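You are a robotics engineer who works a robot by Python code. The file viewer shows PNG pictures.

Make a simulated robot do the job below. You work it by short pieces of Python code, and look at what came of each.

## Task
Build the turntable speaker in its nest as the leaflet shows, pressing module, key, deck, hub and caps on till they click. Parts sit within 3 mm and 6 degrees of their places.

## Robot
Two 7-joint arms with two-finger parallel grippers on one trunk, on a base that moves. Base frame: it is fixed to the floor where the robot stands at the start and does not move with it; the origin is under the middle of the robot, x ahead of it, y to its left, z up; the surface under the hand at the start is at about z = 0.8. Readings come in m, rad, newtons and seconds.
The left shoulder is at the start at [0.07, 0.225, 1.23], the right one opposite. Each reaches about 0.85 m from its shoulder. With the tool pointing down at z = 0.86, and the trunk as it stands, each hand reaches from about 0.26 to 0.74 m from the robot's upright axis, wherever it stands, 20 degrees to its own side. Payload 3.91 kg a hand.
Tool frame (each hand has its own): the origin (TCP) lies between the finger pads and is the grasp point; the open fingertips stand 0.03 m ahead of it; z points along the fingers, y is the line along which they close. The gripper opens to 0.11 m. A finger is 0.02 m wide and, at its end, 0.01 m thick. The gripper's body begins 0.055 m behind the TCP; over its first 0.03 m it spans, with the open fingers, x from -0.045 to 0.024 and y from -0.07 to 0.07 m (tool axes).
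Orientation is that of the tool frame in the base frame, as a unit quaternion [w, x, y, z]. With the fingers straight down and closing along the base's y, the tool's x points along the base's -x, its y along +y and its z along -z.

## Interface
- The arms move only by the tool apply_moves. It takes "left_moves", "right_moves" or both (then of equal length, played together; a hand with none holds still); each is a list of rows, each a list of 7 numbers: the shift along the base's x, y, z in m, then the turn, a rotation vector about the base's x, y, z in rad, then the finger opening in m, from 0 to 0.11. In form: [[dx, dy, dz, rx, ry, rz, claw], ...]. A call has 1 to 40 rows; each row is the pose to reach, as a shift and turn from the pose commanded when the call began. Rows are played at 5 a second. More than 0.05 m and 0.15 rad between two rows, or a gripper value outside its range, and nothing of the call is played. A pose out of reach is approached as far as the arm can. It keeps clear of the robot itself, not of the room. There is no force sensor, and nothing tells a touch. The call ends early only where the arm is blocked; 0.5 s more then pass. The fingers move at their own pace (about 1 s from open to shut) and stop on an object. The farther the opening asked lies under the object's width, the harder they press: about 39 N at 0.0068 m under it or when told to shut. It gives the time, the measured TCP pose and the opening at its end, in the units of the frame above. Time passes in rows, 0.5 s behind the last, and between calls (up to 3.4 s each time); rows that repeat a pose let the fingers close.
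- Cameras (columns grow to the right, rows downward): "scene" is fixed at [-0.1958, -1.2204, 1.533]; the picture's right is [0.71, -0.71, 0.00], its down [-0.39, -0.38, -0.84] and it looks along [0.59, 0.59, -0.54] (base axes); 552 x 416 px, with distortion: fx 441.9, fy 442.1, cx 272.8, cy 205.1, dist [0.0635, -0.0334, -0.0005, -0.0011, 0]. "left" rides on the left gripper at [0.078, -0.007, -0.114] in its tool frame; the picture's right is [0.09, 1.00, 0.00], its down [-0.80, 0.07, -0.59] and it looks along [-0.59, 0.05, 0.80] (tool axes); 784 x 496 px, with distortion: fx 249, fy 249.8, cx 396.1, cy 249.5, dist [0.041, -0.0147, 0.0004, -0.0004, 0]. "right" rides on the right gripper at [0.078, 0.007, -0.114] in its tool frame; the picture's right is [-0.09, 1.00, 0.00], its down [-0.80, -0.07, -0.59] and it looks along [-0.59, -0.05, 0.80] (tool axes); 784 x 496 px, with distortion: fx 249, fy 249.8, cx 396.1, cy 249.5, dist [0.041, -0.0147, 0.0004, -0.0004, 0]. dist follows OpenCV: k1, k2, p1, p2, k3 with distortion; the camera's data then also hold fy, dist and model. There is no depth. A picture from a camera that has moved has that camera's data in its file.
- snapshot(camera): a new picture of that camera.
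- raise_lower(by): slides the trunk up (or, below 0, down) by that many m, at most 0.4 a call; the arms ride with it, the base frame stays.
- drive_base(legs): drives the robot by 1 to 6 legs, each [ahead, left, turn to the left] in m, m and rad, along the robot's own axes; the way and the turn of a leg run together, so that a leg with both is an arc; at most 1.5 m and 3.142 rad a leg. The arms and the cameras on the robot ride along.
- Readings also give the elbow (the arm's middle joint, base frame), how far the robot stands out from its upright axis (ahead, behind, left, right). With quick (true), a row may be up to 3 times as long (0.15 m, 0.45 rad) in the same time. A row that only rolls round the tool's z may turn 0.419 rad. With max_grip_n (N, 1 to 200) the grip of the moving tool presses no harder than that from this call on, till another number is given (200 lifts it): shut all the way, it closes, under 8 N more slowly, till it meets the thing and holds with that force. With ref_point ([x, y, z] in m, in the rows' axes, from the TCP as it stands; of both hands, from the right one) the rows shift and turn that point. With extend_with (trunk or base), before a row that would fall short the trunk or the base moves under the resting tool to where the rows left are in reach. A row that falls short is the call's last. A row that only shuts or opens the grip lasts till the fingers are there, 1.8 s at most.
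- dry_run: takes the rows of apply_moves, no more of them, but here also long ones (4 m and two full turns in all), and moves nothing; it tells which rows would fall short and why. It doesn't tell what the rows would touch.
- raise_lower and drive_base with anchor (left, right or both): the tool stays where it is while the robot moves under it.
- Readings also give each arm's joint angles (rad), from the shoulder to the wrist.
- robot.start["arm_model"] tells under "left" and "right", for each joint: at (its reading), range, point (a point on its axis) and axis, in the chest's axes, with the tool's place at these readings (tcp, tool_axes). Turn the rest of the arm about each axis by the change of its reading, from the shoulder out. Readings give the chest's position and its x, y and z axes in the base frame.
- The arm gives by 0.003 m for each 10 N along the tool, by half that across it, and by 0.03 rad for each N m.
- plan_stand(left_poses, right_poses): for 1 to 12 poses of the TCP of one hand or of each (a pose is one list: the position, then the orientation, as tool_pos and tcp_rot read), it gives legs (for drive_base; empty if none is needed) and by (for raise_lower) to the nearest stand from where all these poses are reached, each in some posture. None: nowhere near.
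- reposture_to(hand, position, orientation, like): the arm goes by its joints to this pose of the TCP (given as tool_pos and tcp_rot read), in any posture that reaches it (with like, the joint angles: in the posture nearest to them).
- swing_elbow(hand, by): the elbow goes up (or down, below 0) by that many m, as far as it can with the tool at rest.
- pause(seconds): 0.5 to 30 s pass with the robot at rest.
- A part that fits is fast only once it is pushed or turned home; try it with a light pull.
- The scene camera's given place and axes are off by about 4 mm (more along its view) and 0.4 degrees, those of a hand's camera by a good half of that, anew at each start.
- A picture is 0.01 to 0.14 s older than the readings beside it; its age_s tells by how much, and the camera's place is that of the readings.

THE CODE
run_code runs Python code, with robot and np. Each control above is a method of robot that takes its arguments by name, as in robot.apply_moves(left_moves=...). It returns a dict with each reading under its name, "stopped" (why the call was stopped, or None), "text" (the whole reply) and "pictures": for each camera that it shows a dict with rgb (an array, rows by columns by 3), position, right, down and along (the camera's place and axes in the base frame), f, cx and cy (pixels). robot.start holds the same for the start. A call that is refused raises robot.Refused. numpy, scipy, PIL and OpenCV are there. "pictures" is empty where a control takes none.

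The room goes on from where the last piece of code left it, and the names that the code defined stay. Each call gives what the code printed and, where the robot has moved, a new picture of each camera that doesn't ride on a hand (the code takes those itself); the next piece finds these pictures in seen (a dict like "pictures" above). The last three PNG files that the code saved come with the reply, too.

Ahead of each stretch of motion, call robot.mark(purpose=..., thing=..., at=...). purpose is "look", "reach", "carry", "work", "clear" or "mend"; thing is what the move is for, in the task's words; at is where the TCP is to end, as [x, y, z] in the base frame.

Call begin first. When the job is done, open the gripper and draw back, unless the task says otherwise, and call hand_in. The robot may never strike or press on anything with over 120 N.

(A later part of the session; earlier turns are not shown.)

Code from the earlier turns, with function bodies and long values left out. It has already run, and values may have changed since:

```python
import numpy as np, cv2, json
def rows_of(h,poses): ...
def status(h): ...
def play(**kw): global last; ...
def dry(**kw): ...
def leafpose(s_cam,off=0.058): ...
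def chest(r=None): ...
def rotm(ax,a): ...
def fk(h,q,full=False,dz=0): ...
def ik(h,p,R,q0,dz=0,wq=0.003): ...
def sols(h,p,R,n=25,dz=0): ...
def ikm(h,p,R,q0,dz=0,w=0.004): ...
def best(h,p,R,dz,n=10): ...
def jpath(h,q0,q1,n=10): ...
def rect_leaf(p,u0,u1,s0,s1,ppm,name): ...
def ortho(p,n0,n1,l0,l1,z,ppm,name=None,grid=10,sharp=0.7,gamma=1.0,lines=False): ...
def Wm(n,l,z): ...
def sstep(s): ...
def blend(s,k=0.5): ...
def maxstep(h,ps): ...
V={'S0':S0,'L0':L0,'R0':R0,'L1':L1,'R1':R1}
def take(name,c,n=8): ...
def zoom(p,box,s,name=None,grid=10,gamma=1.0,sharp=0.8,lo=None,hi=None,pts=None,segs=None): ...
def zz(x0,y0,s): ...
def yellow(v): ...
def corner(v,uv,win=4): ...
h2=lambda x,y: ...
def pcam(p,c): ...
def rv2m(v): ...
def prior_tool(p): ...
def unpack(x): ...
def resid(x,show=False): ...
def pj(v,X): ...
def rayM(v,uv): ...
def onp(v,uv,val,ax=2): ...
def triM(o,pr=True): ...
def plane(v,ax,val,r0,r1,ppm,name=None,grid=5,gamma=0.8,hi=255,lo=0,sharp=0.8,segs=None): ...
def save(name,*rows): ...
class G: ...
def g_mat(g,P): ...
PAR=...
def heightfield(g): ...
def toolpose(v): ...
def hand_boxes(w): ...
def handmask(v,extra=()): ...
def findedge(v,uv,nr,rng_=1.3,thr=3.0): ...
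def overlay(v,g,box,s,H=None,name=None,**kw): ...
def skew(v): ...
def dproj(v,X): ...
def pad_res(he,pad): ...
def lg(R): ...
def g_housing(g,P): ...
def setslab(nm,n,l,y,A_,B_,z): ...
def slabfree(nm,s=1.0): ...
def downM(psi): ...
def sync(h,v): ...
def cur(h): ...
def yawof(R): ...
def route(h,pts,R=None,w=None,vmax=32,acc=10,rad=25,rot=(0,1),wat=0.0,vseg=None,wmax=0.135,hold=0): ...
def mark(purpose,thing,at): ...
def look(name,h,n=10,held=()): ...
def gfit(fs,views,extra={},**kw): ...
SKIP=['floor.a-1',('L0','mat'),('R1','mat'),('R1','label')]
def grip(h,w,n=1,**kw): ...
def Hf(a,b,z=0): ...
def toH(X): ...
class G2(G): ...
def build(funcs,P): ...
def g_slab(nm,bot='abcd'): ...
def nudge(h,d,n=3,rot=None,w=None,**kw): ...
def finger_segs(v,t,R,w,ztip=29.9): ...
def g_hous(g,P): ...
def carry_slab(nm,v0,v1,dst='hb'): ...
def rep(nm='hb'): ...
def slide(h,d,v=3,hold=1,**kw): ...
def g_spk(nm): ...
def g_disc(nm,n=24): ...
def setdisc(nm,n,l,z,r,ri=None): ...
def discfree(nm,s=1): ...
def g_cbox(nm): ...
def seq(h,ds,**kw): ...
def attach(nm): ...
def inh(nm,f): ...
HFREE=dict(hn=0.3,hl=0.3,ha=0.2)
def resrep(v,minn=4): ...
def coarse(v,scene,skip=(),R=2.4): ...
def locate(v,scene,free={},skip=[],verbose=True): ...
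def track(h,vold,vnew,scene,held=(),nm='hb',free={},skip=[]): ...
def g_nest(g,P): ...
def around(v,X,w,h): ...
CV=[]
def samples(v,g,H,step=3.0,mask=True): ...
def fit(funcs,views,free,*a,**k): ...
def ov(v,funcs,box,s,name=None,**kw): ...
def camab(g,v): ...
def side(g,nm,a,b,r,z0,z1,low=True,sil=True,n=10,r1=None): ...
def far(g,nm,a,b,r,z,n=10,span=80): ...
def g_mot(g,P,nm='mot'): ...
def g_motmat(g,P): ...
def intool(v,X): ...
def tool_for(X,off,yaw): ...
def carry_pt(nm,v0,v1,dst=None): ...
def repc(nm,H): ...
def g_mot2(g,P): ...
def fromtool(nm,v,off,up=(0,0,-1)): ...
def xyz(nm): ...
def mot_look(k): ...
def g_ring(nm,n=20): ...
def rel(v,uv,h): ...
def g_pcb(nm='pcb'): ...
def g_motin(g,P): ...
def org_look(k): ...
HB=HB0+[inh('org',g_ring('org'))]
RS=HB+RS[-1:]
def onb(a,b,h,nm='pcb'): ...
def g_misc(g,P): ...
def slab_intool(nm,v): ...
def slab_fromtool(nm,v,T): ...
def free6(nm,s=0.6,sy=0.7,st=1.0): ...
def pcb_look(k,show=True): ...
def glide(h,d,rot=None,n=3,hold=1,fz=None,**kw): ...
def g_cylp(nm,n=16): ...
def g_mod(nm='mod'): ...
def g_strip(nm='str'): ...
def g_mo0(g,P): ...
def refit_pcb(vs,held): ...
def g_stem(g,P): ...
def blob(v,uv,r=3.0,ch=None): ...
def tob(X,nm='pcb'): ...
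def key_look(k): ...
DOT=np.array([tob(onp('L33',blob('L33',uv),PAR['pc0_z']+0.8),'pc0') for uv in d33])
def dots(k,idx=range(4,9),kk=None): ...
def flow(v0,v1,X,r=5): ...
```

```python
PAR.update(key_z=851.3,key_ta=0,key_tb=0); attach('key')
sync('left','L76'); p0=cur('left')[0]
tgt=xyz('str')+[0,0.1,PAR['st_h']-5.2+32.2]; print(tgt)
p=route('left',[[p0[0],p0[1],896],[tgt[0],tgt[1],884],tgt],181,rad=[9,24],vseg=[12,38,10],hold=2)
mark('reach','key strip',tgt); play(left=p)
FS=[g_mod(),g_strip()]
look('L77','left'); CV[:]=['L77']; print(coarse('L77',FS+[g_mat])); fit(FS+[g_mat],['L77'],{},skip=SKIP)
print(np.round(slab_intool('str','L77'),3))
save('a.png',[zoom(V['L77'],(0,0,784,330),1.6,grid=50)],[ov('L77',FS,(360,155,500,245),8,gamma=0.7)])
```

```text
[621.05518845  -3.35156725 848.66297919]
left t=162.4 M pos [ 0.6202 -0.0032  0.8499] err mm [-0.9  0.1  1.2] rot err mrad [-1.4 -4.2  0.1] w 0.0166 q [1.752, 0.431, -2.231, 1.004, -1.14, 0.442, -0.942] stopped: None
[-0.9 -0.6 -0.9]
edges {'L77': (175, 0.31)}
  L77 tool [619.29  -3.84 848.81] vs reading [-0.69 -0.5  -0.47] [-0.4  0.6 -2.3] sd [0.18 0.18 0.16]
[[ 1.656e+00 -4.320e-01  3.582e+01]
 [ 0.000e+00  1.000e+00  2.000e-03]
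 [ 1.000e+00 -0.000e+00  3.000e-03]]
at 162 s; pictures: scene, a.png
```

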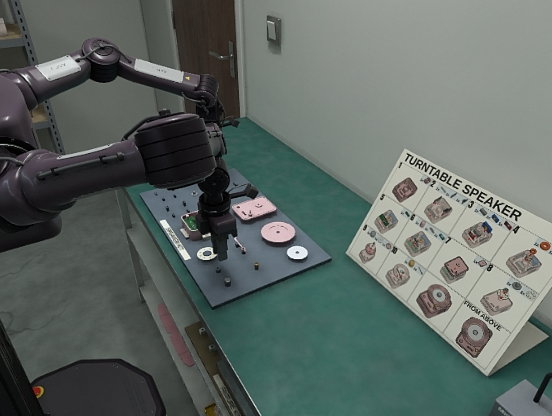

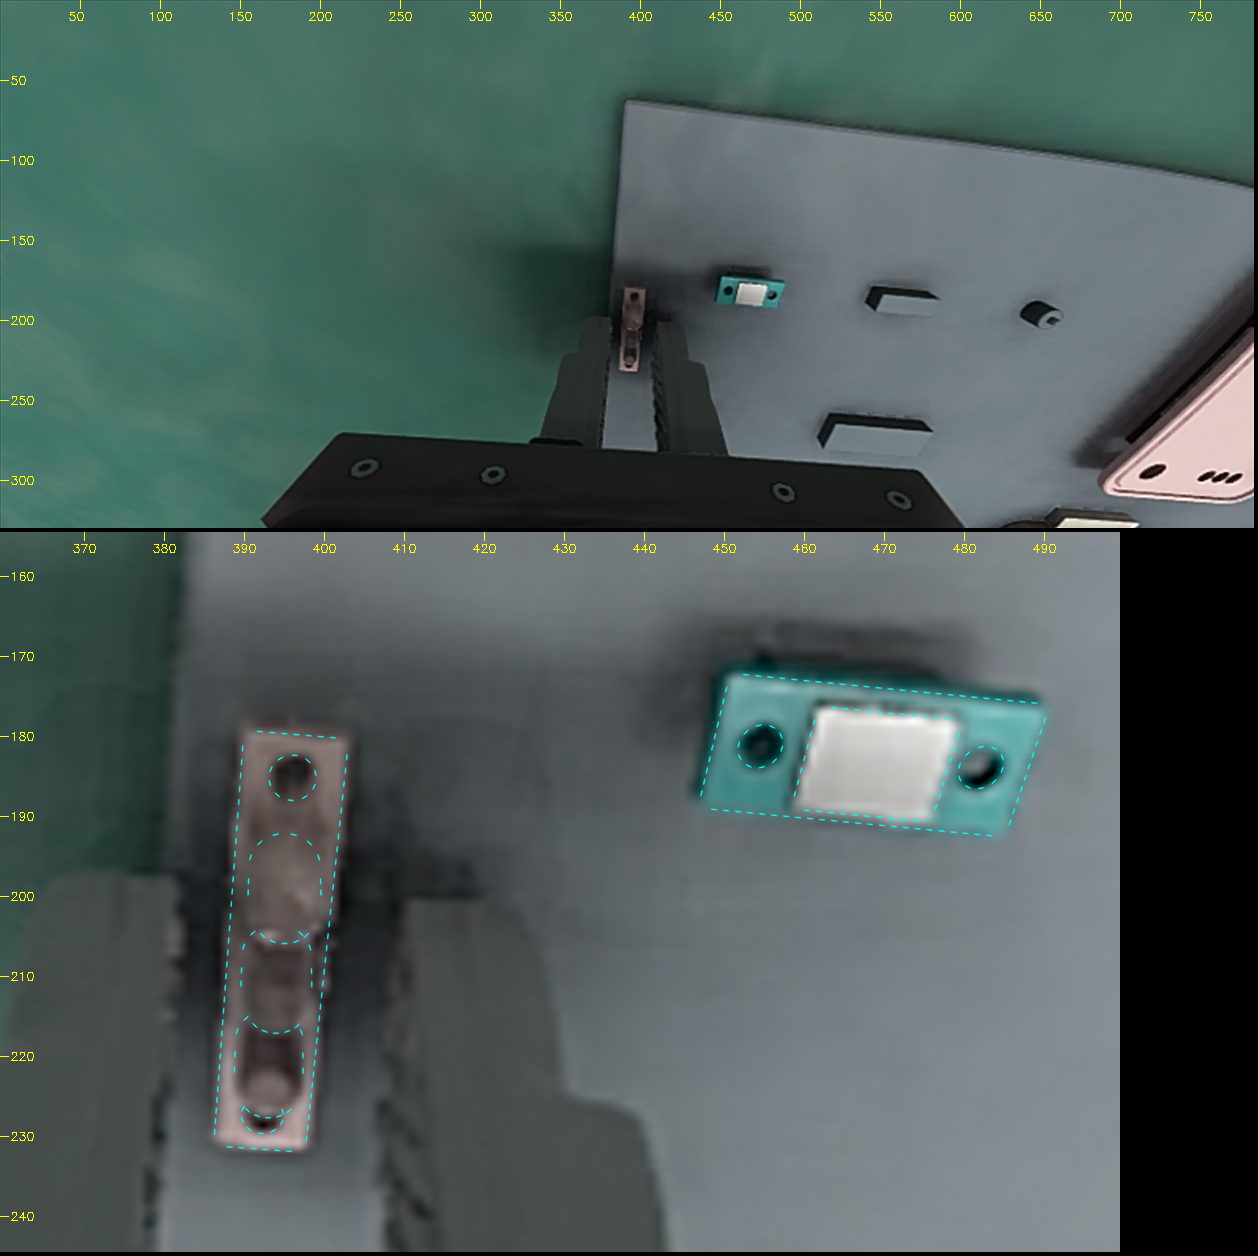

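```python
nudge('left',[0.9,0.4,0.0],1)
grip('left',1.5,max_grip_n=12)
look('L78','left'); CV[:]=['L78']; print(coarse('L78',FS[:1]+[g_mat])); fit(FS[:1]+[g_mat],['L78'],{},skip=SKIP)
STR0={k:PAR[k] for k in PAR if k.startswith('str_')}
PAR['str_ta']=PAR['str_tb']=0
fit([g_strip()],['L78'],{'str_n':0.5,'str_l':0.7,'str_y':0.7},pose_free=[],rngs=(1.6,1.2,1),skip=['str_k'])
print(np.round(slab_intool('str','L78'),3))
save('a.png',[ov('L78',FS,(370,165,420,240),12,gamma=0.7),zoom(V['L78'],(370,165,420,240),12,gamma=0.7)])
```

```text
left t=162.8 M pos [ 0.6216 -0.0038  0.8486] err mm [-0.4 -0.8 -0.1] rot err mrad [-1.4 -4.2  0.1] w 0.0166 q [1.747, 0.424, -2.232, 0.99, -1.138, 0.447, -0.948] stopped: None
left t=164.5 M pos [ 0.6219 -0.004   0.849 ] err mm [-0.  -1.1  0.3] rot err mrad [-4.2  1.4  2.1] w 0.0046 q [1.745, 0.419, -2.234, 0.979, -1.143, 0.456, -0.951] stopped: None
[-0.9 -0.9 -1.2]
edges {'L78': (90, 0.28)}
  L78 tool [621.25  -4.34 848.12] vs reading [-0.63 -0.79 -1.03] [-0.3  0.4 -1.6] sd [0.19 0.18 0.21]
edges {'L78': (18, 0.25)}
str_n=621.46(0.11)  str_l=-4.27(0.18)  str_y=-89.16(0.65)
[[ 3.0000e-01 -2.2600e-01  3.5129e+01]
 [-3.0000e-03  1.0000e+00  5.0000e-03]
 [ 1.0000e+00  3.0000e-03 -2.0000e-03]]
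at 165 s; pictures: scene, a.png
```

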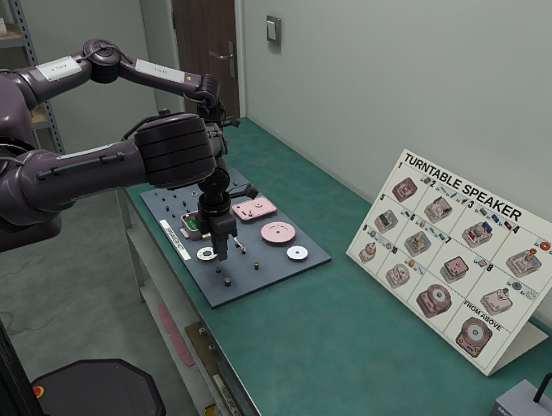

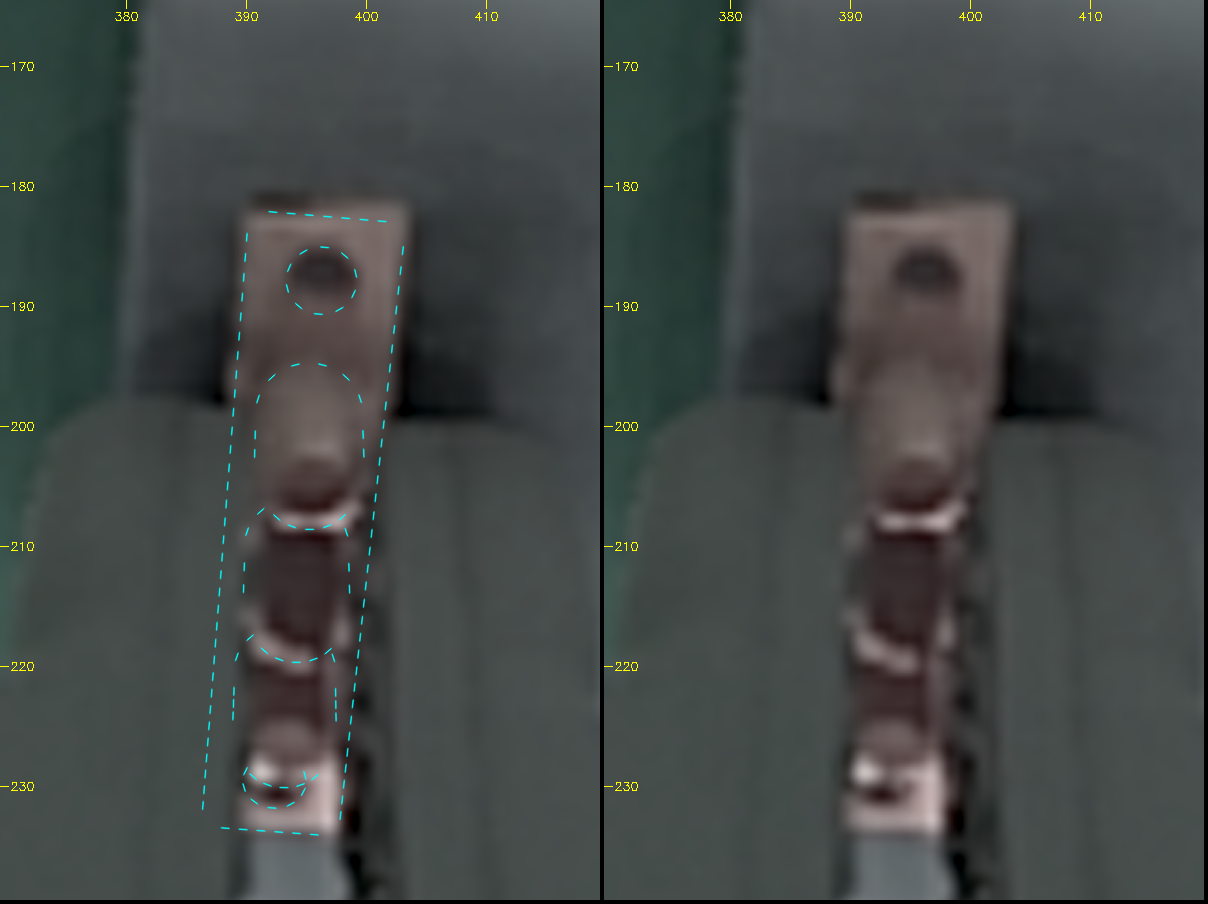

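```python
STRT=slab_intool('str','L78'); STRT=(STRT[0]+[0,0.1,0.2],np.array([-0.002,1,0]),np.array([1,0.002,0]))
PAR['pcb_n']-=0.3; PAR['pcb_y']=-0.3; attach('pcb')
SC=onb(PAR['pb_pa'],PAR['pb_pb'],0); print(SC)
tgt=tool_for([SC[0],SC[1],851.0],STRT[0],269.7); print(tgt)
p0=cur('left')[0]
mark('carry','key strip',tgt-[0,0,7.5])
p=route('left',[[p0[0],p0[1],896],[tgt[0],tgt[1],902],tgt],269.7,rad=[28,9],rot=(0.05,0.85),vseg=[14,34,7],hold=2)
print(len(p)); dry(left=p)
play(left=p)
g_keyin=inh('key',g_cylp('key'))
look('L79','left',held=[(-19,19,-5,5,26,39)]); locate('L79',HB,HFREE); V['L79']['held']=()
look('R79','right'); locate('R79',RS,verbose=False)
slab_fromtool('str','L79',STRT); PAR['str_H']=2.7; rep('str')
sc=[g_pcb(),g_keyin,g_strip()]
save('a.png',[ov('L79',sc,(350,130,460,250),8,gamma=0.7)])
save('b.png',[ov('R79',sc,(70,185,210,260),7.5,gamma=0.7)],[zoom(V['R79'],(70,185,210,260),7.5,gamma=0.7)])
```

```text
[ 429.87542103 -282.51883544  838.25719055]
[ 430.0002102  -282.81932885  886.32868308]
21
every row is in reach
left t=169.4 M pos [ 0.4294 -0.2821  0.8859] err mm [-0.6  0.7 -0.4] rot err mrad [ 3.7  4.7 -2.9] w 0.0047 q [1.855, 0.157, -1.955, 1.71, -1.199, 0.23, 1.527] stopped: None
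edges {'L79': (929, 0.33)}
hn=469.42(0.07)  hl=-272.19(0.07)  ha=-0.21(0.06)
  L79 tool [ 429.25 -282.18  886.52] vs reading [ 0.13 -0.1   0.14] [-1.   0.8 -0.5] sd [0.16 0.16 0.11]
top [-40.4   -9.8  851.19] bottom [-40.41  -9.79 848.49] yaw rel -0.38 ta -0.23 tb 0.06
at 169 s; pictures: scene, a.png, b.png
```

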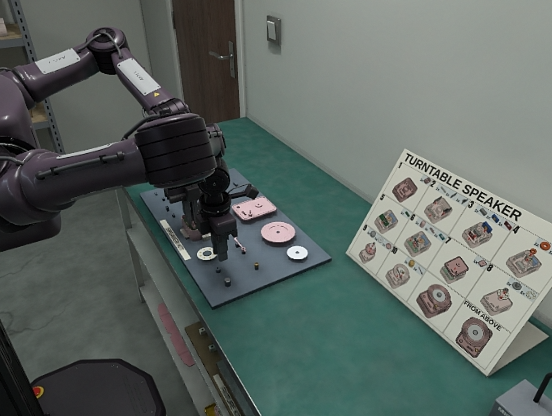

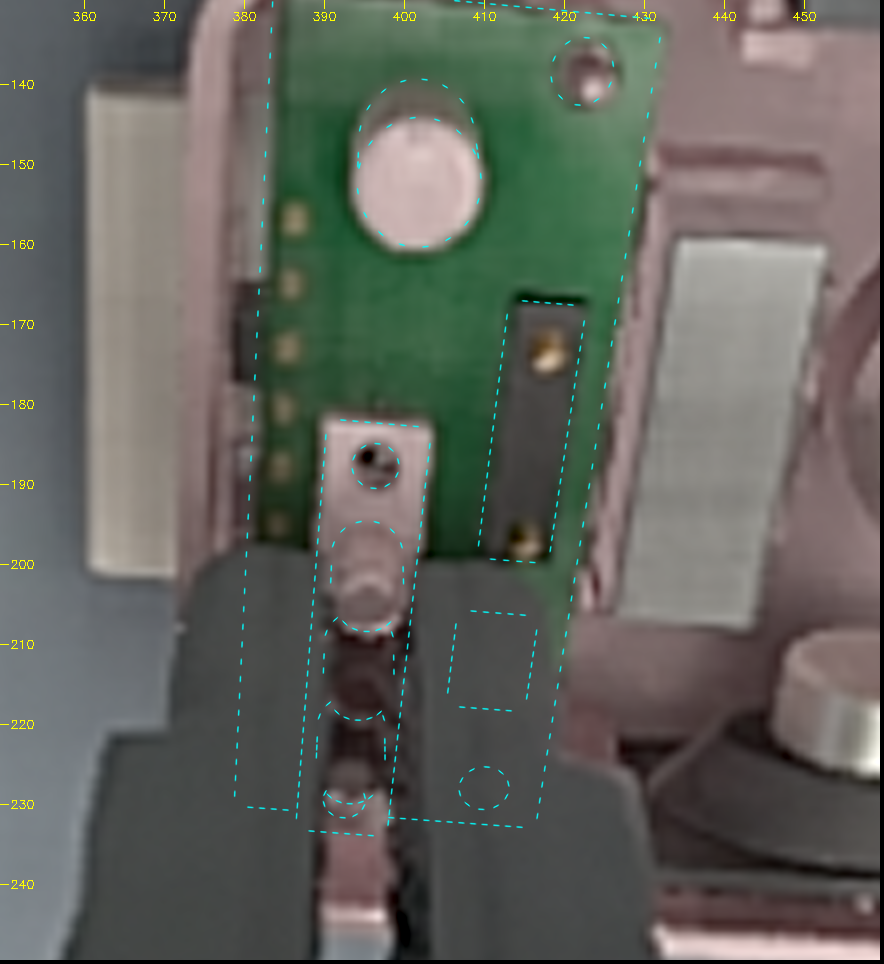

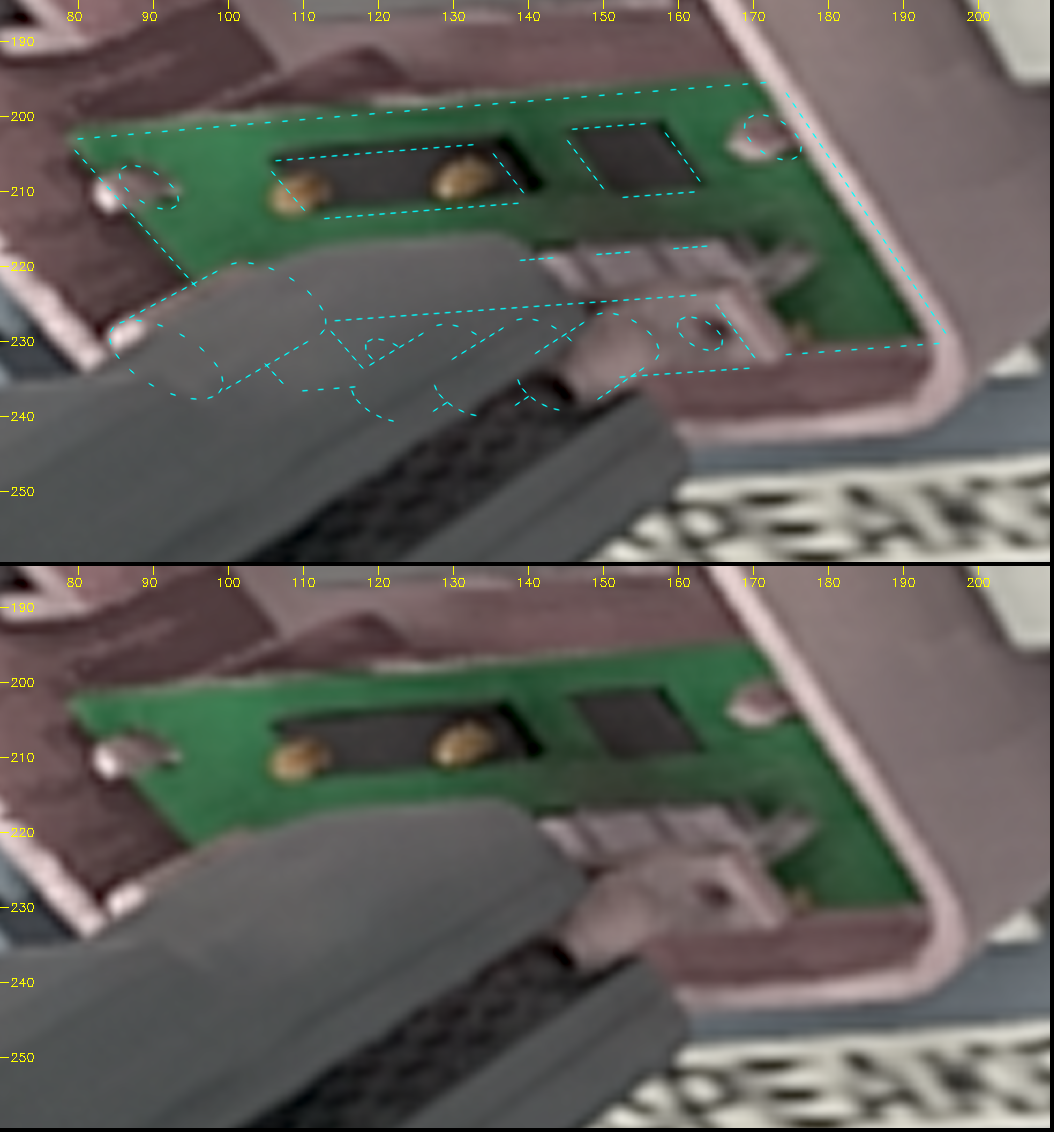

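```python
def str_meas(k,refit=True):
    L,R='L%d'%k,'R%d'%k
    if refit:
        V[L]['held']=[(-19,19,-5,5,26,39)]
        fit([g_pcb()],[L,R],{'pcb_n':0.4,'pcb_l':0.4,'pcb_y':0.4},pose_free=[],rngs=(1.3,1,0.9),occl=HB+[g_pcb(),g_keyin,g_strip()],thr=2.5,skip=['pcb_hole','pcb_sw']); attach('pcb'); V[L]['held']=()
    ot=V[R]['others']; V[R]['others']=ot
    slab_fromtool('str',L,STRT)
    fit([g_strip()],[L,R],free6('str',0.4,0.4,0.4),pose_free=[],rngs=(1.5,1.2,1),skip=['str_k'],thr=2)
    for s_ in (1,-1): print('hole',np.round(toH(onb(0,s_*PAR['st_hb'],-2.7,'str')),2),'peg',np.round(toH(onb(PAR['pb_pa']-0.05,PAR['pb_pb']+s_*PAR['st_hb'],7.3)),2))
    sc=[g_pcb(),g_strip()]
    save('a.png',[ov(L,sc,(375,155,430,240),8,gamma=0.7),ov(R,sc,(125,195,200,245),8,gamma=0.7)])
str_meas(79)
print([np.round(tob(onp('L79',blob('L79',pj('L79',onb(*DOT[i])),2.5),PAR['pcb_z']+0.8))-DOT[i],2) for i in range(5)])
print(np.round(toH(onp('R79',(164.5,228.3),851)),2),np.round(toH(onp('L79',(396.3,187.5),851)),2))
```

```text
edges {'L79': (77, 0.38), 'R79': (80, 0.4)}
pcb_n=433.81(0.05)  pcb_l=-271.95(0.07)  pcb_y=-0.21(0.15)
edges {'L79': (22, 0.21), 'R79': (19, 0.42)}
str_n=429.12(0.07)  str_l=-281.97(0.10)  str_z=850.91(0.14)  str_y=-0.43(0.25)  str_ta=-0.20(0.40)  str_tb=0.14(0.39)
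hole [-40.21   5.04 848.24] peg [-39.06   4.13 845.59]
hole [-40.33 -24.88 848.17] peg [-39.06 -25.79 845.52]
[array([-0.13,  0.22,  0.  ]), array([-0.15,  0.48,  0.  ]), array([-0.07,  0.41,  0.  ]), array([-0.15,  0.41,  0.  ]), array([-0.1 ,  0.59,  0.  ])]
[-40.14 -26.06 851.  ] [-40.4    5.24 851.  ]
at 169 s; pictures: a.png
```

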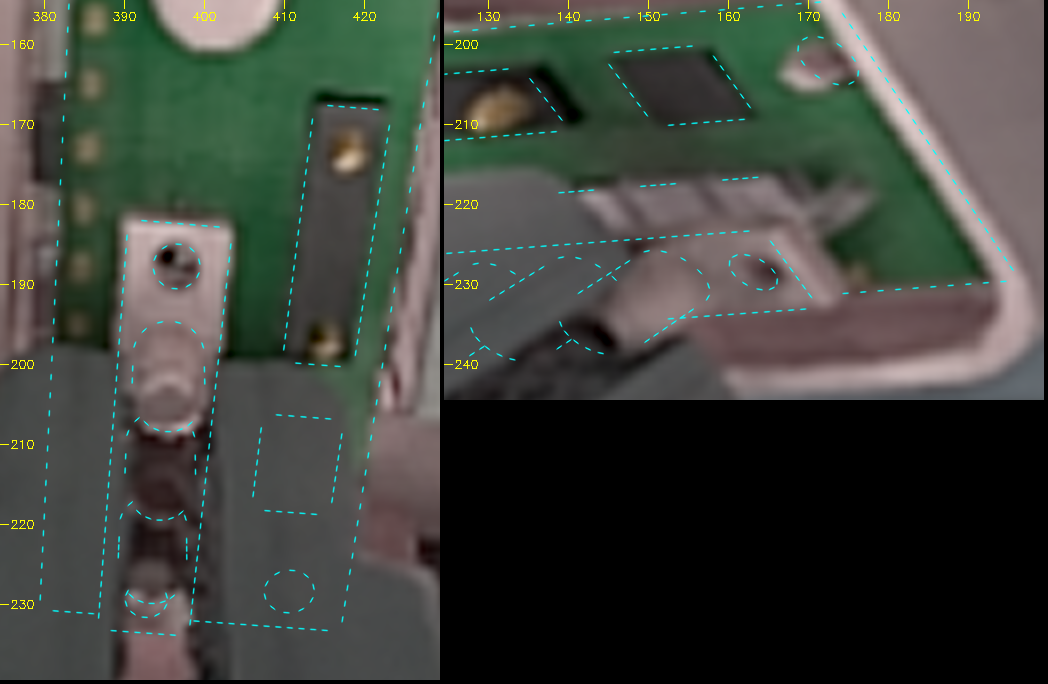

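```python
STRT=slab_intool('str','L79')
nudge('left',[1.0,-0.55,-1.2],4)
def str_look(k):
    L,R='L%d'%k,'R%d'%k
    look(L,'left',held=[(-19,19,-5,5,26,39)]); locate(L,HB,HFREE); V[L]['held']=()
    look(R,'right'); locate(R,RS,verbose=False)
str_look(80); str_meas(80,False)
```

```text
left t=170.3 M pos [ 0.4303 -0.2839  0.8861] err mm [-0.7 -0.5  1. ] rot err mrad [ 3.7  4.7 -4.1] w 0.0047 q [1.854, 0.154, -1.957, 1.705, -1.199, 0.232, 1.524] stopped: None
edges {'L80': (943, 0.35)}
hn=469.50(0.07)  hl=-272.23(0.07)  ha=-0.18(0.06)
  L80 tool [ 430.27 -283.08  885.8 ] vs reading [ 0.18  1.04 -0.82] [-1.1  1.4  0.2] sd [0.16 0.16 0.1 ]
edges {'L80': (22, 0.23), 'R80': (21, 0.38)}
str_n=430.16(0.07)  str_l=-282.97(0.10)  str_z=850.04(0.14)  str_y=-0.29(0.24)  str_ta=-0.18(0.40)  str_tb=0.18(0.39)
hole [-39.28   4.11 847.39] peg [-39.14   4.19 845.59]
hole [-39.34 -25.81 847.29] peg [-39.16 -25.73 845.52]
at 170 s; pictures: scene, a.png
```

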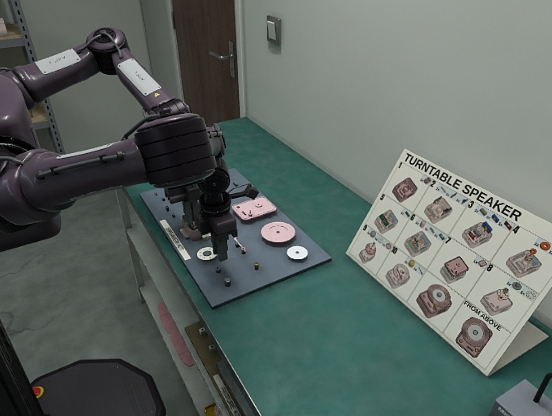

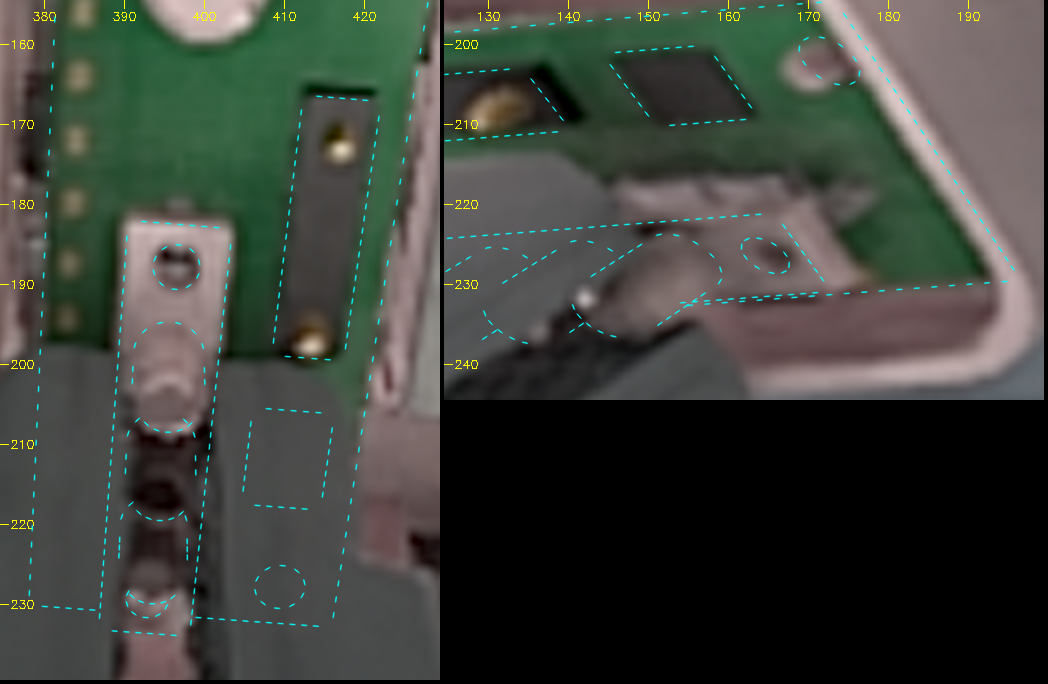

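```python
seq('left',[(0,0.1,-1.2),(0,0.1,-2.5),(0,0.1,-3.6),(0,0.1,-3.6)])
str_look(81); str_meas(81,False)
```

```text
left t=171.2 M pos [ 0.4308 -0.2828  0.8812] err mm [-0.2  0.4 -0.3] rot err mrad [ 4.   1.9 -2.9] w 0.0047 q [1.848, 0.154, -1.96, 1.702, -1.196, 0.225, 1.522] stopped: None
edges {'L81': (932, 0.34)}
hn=469.46(0.07)  hl=-272.22(0.07)  ha=-0.18(0.06)
  L81 tool [ 430.66 -282.45  882.38] vs reading [0.08 0.63 0.65] [-1.6  1.3  0. ] sd [0.15 0.15 0.1 ]
edges {'L81': (22, 0.31), 'R81': (18, 0.26)}
str_n=430.46(0.07)  str_l=-282.42(0.10)  str_z=846.31(0.13)  str_y=-0.62(0.23)  str_ta=-0.16(0.40)  str_tb=0.24(0.39)
hole [-38.86   4.66 843.68] peg [-39.1    4.18 845.59]
hole [-39.08 -25.27 843.55] peg [-39.11 -25.74 845.52]
at 171 s; pictures: scene, a.png
```

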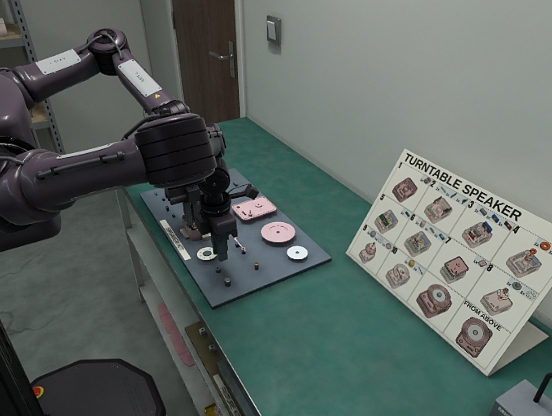

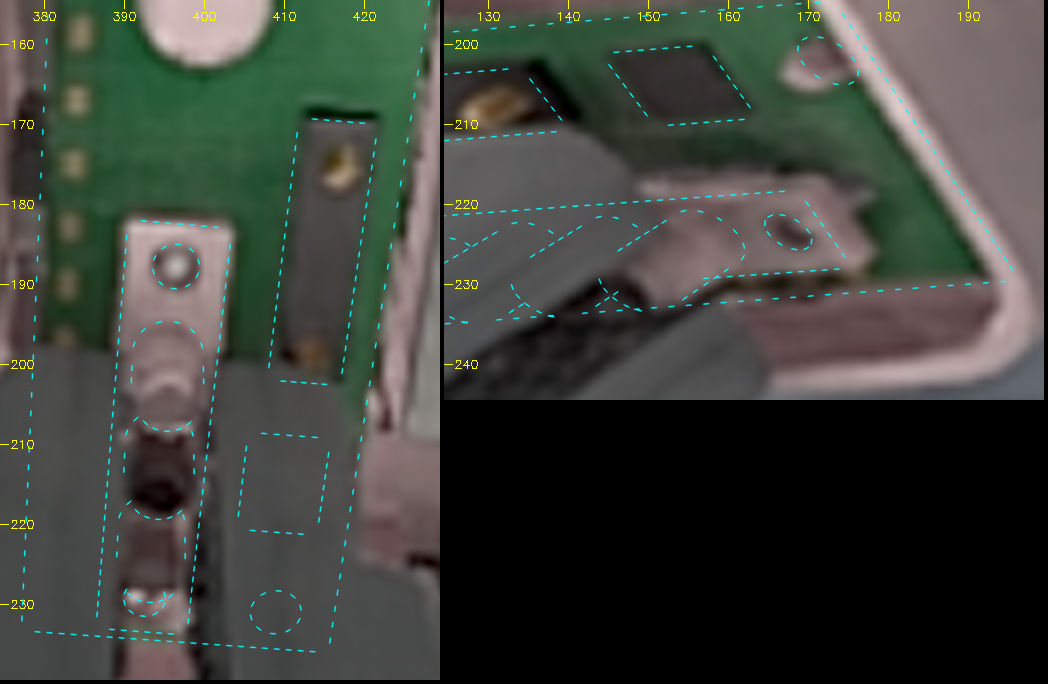

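```python
STRT=slab_intool('str','L81')
seq('left',[(-0.1,-0.2,-1.4),(-0.1,-0.2,-2.7),(-0.1,-0.2,-2.7)])
str_look(82); str_meas(82,False)
if PAR['str_z']<844.3 and toolpose('L82')[0][2]>878.5:
    mark('clear','key strip',[430.5,-282.6,895]); grip('left',12)
    str_look(83); PAR['str_z']-=0.3
    fit([g_strip()],['L83','R83'],free6('str',0.5,0.6,0.6),pose_free=[],rngs=(1.5,1.2,1),skip=['str_hole'],thr=2); rep('str')
    sc=[g_pcb(),g_strip()]
    save('b.png',[ov('L83',sc,(375,155,430,240),8,gamma=0.7),ov('R83',sc,(125,195,200,245),8,gamma=0.7)])
```

```text
left t=171.9 M pos [ 0.4291 -0.2817  0.8811] err mm [-1.8  1.7  2.3] rot err mrad [ 1.2  1.6 -2.9] w 0.0047 q [1.843, 0.152, -1.963, 1.702, -1.192, 0.22, 1.522] stopped: None
edges {'L82': (927, 0.36)}
hn=469.40(0.07)  hl=-272.20(0.07)  ha=-0.18(0.06)
  L82 tool [ 430.01 -282.53  879.78] vs reading [ 0.49  0.12 -0.49] [-0.7  0.9 -0.3] sd [0.15 0.15 0.1 ]
edges {'L82': (22, 0.17), 'R82': (24, 0.35)}
str_n=429.83(0.06)  str_l=-282.44(0.10)  str_z=843.42(0.11)  str_y=-0.77(0.22)  str_ta=-0.10(0.40)  str_tb=0.30(0.39)
hole [-39.39   4.6  840.8 ] peg [-39.05   4.16 845.59]
hole [-39.7  -25.32 840.64] peg [-39.06 -25.77 845.52]
left t=173.1 M pos [ 0.4304 -0.2844  0.8788] err mm [-0.5 -0.9 -0. ] rot err mrad [ 3.7  4.7 -2.9] w 0.0119 q [1.841, 0.15, -1.963, 1.698, -1.192, 0.22, 1.522] stopped: None
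edges {'L83': (900, 0.36)}
hn=469.45(0.07)  hl=-272.24(0.07)  ha=-0.14(0.06)
  L83 tool [ 430.27 -282.93  879.  ] vs reading [ 0.2   1.29 -0.36] [-0.6  0.6 -0.3] sd [0.15 0.15 0.1 ]
edges {'L83': (68, 0.5), 'R83': (24, 0.37)}
str_n=430.00(0.05)  str_l=-282.92(0.09)  str_z=843.47(0.11)  str_y=-0.82(0.28)  str_ta=0.13(0.53)  str_tb=0.22(0.44)
top [-39.42 -10.78 843.47] bottom [-39.41 -10.77 840.77] yaw rel -0.68 ta 0.13 tb 0.22
at 173 s; pictures: scene, a.png, b.png
```

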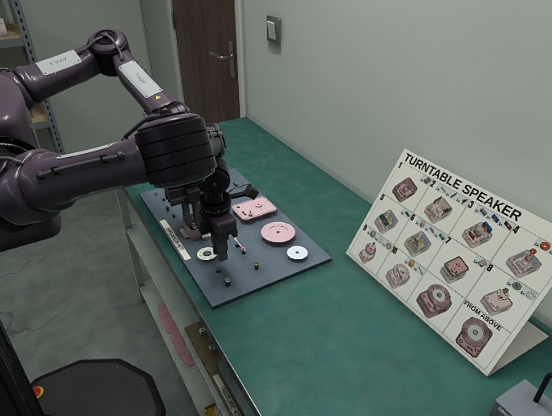

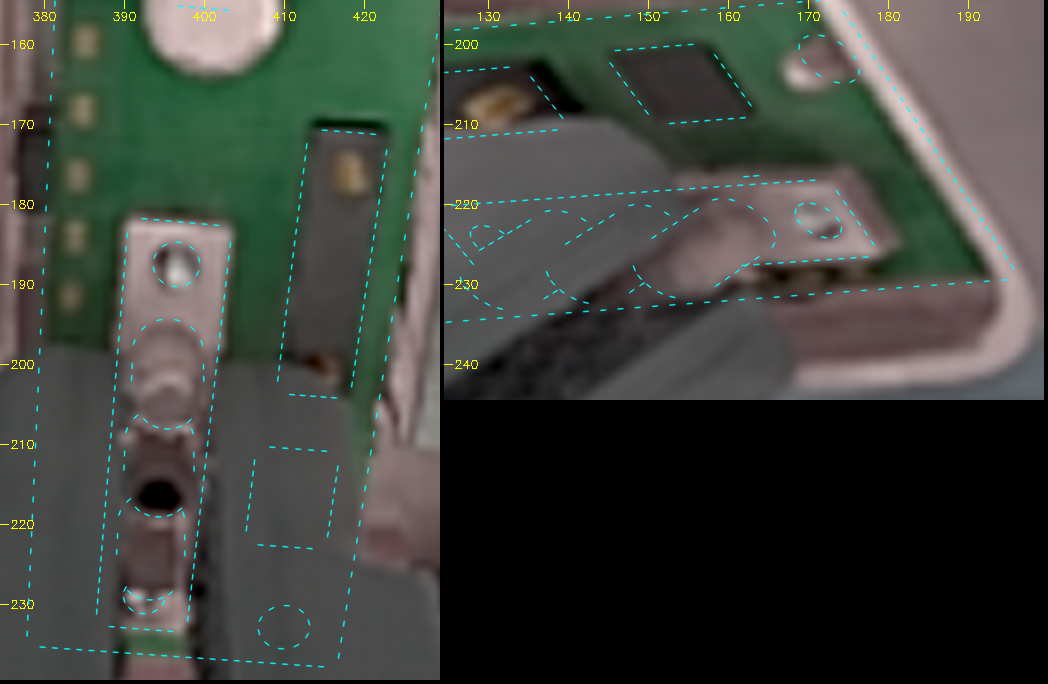

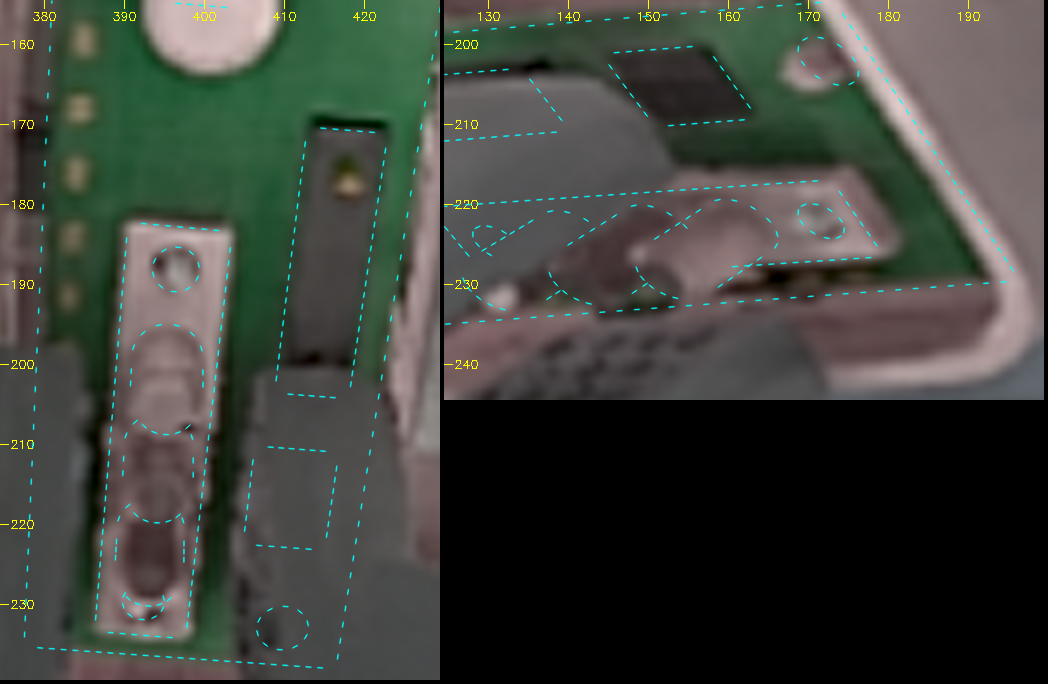

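```python
PAR.update(str_ta=0,str_tb=0); attach('str'); g_strin=inh('str',g_strip())
sync('left','L83'); p0=cur('left')[0]
tgt=xyz('mod')+[4.0,0.1,-1.8+32.2]; print(tgt)
p=route('left',[[p0[0],p0[1],900],[tgt[0],tgt[1],886],tgt],180,w=31,wat=0.15,rad=[10,24],rot=(0.08,0.85),vseg=[12,36,10],hold=2)
print(len(p)); mark('reach','module',tgt); play(left=p)
look('L84','left'); CV[:]=['L84']; FS=[g_mod()]; print(coarse('L84',FS+[g_mat])); fit(FS+[g_mat],['L84'],{},skip=SKIP)
print(np.round(slab_intool('mod','L84'),3))
save('a.png',[zoom(V['L84'],(0,0,784,330),1.6,grid=50)],[ov('L84',FS,(350,185,440,245),10,gamma=0.7)])
```

```text
[649.19147638 -43.32607283 852.31722198]
21
left t=178.0 M pos [ 0.6507 -0.0437  0.8534] err mm [ 1.5 -0.3  1.1] rot err mrad [-4.5  3.4  3.4] w 0.0311 q [1.702, 0.229, -2.288, 0.754, -1.148, 0.581, -0.969] stopped: None
[-1.5 -0.3 -1.5]
edges {'L84': (88, 0.39)}
  L84 tool [648.77 -43.42 852.29] vs reading [-1.27 -0.41 -1.35] [-0.4  0.2 -2.3] sd [0.22 0.2  0.29]
[[-3.4780e+00 -1.7000e-01  3.0381e+01]
 [ 1.0000e+00  1.0000e-03 -3.0000e-03]
 [ 1.0000e-03 -1.0000e+00 -6.0000e-03]]
at 178 s; pictures: scene, a.png
```

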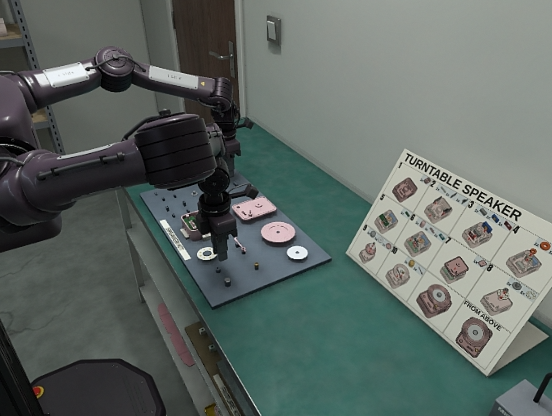

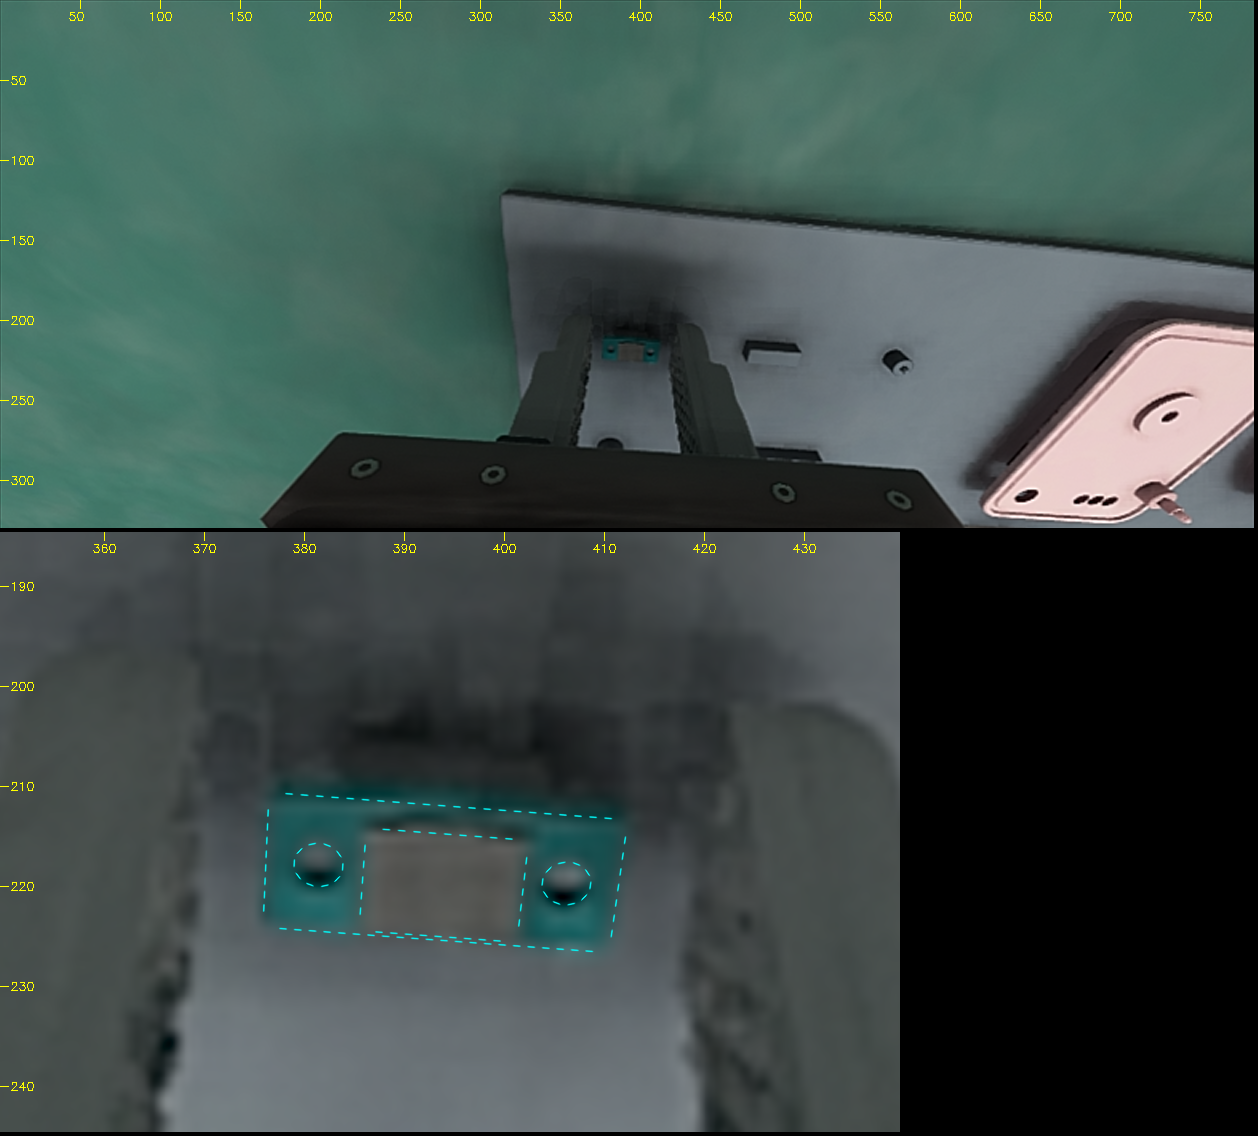

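```python
save('a.png',[zoom(V['L60'],(540,50,784,280),4.6,gamma=1.5)])
save('b.png',[zoom(V['L54'],(500,115,760,315),4.6,gamma=1.5)])
save('c.png',[zoom(V['L84'],(590,180,784,335),6,gamma=1.2)])
```

```text
at 178 s; pictures: a.png, b.png, c.png
```

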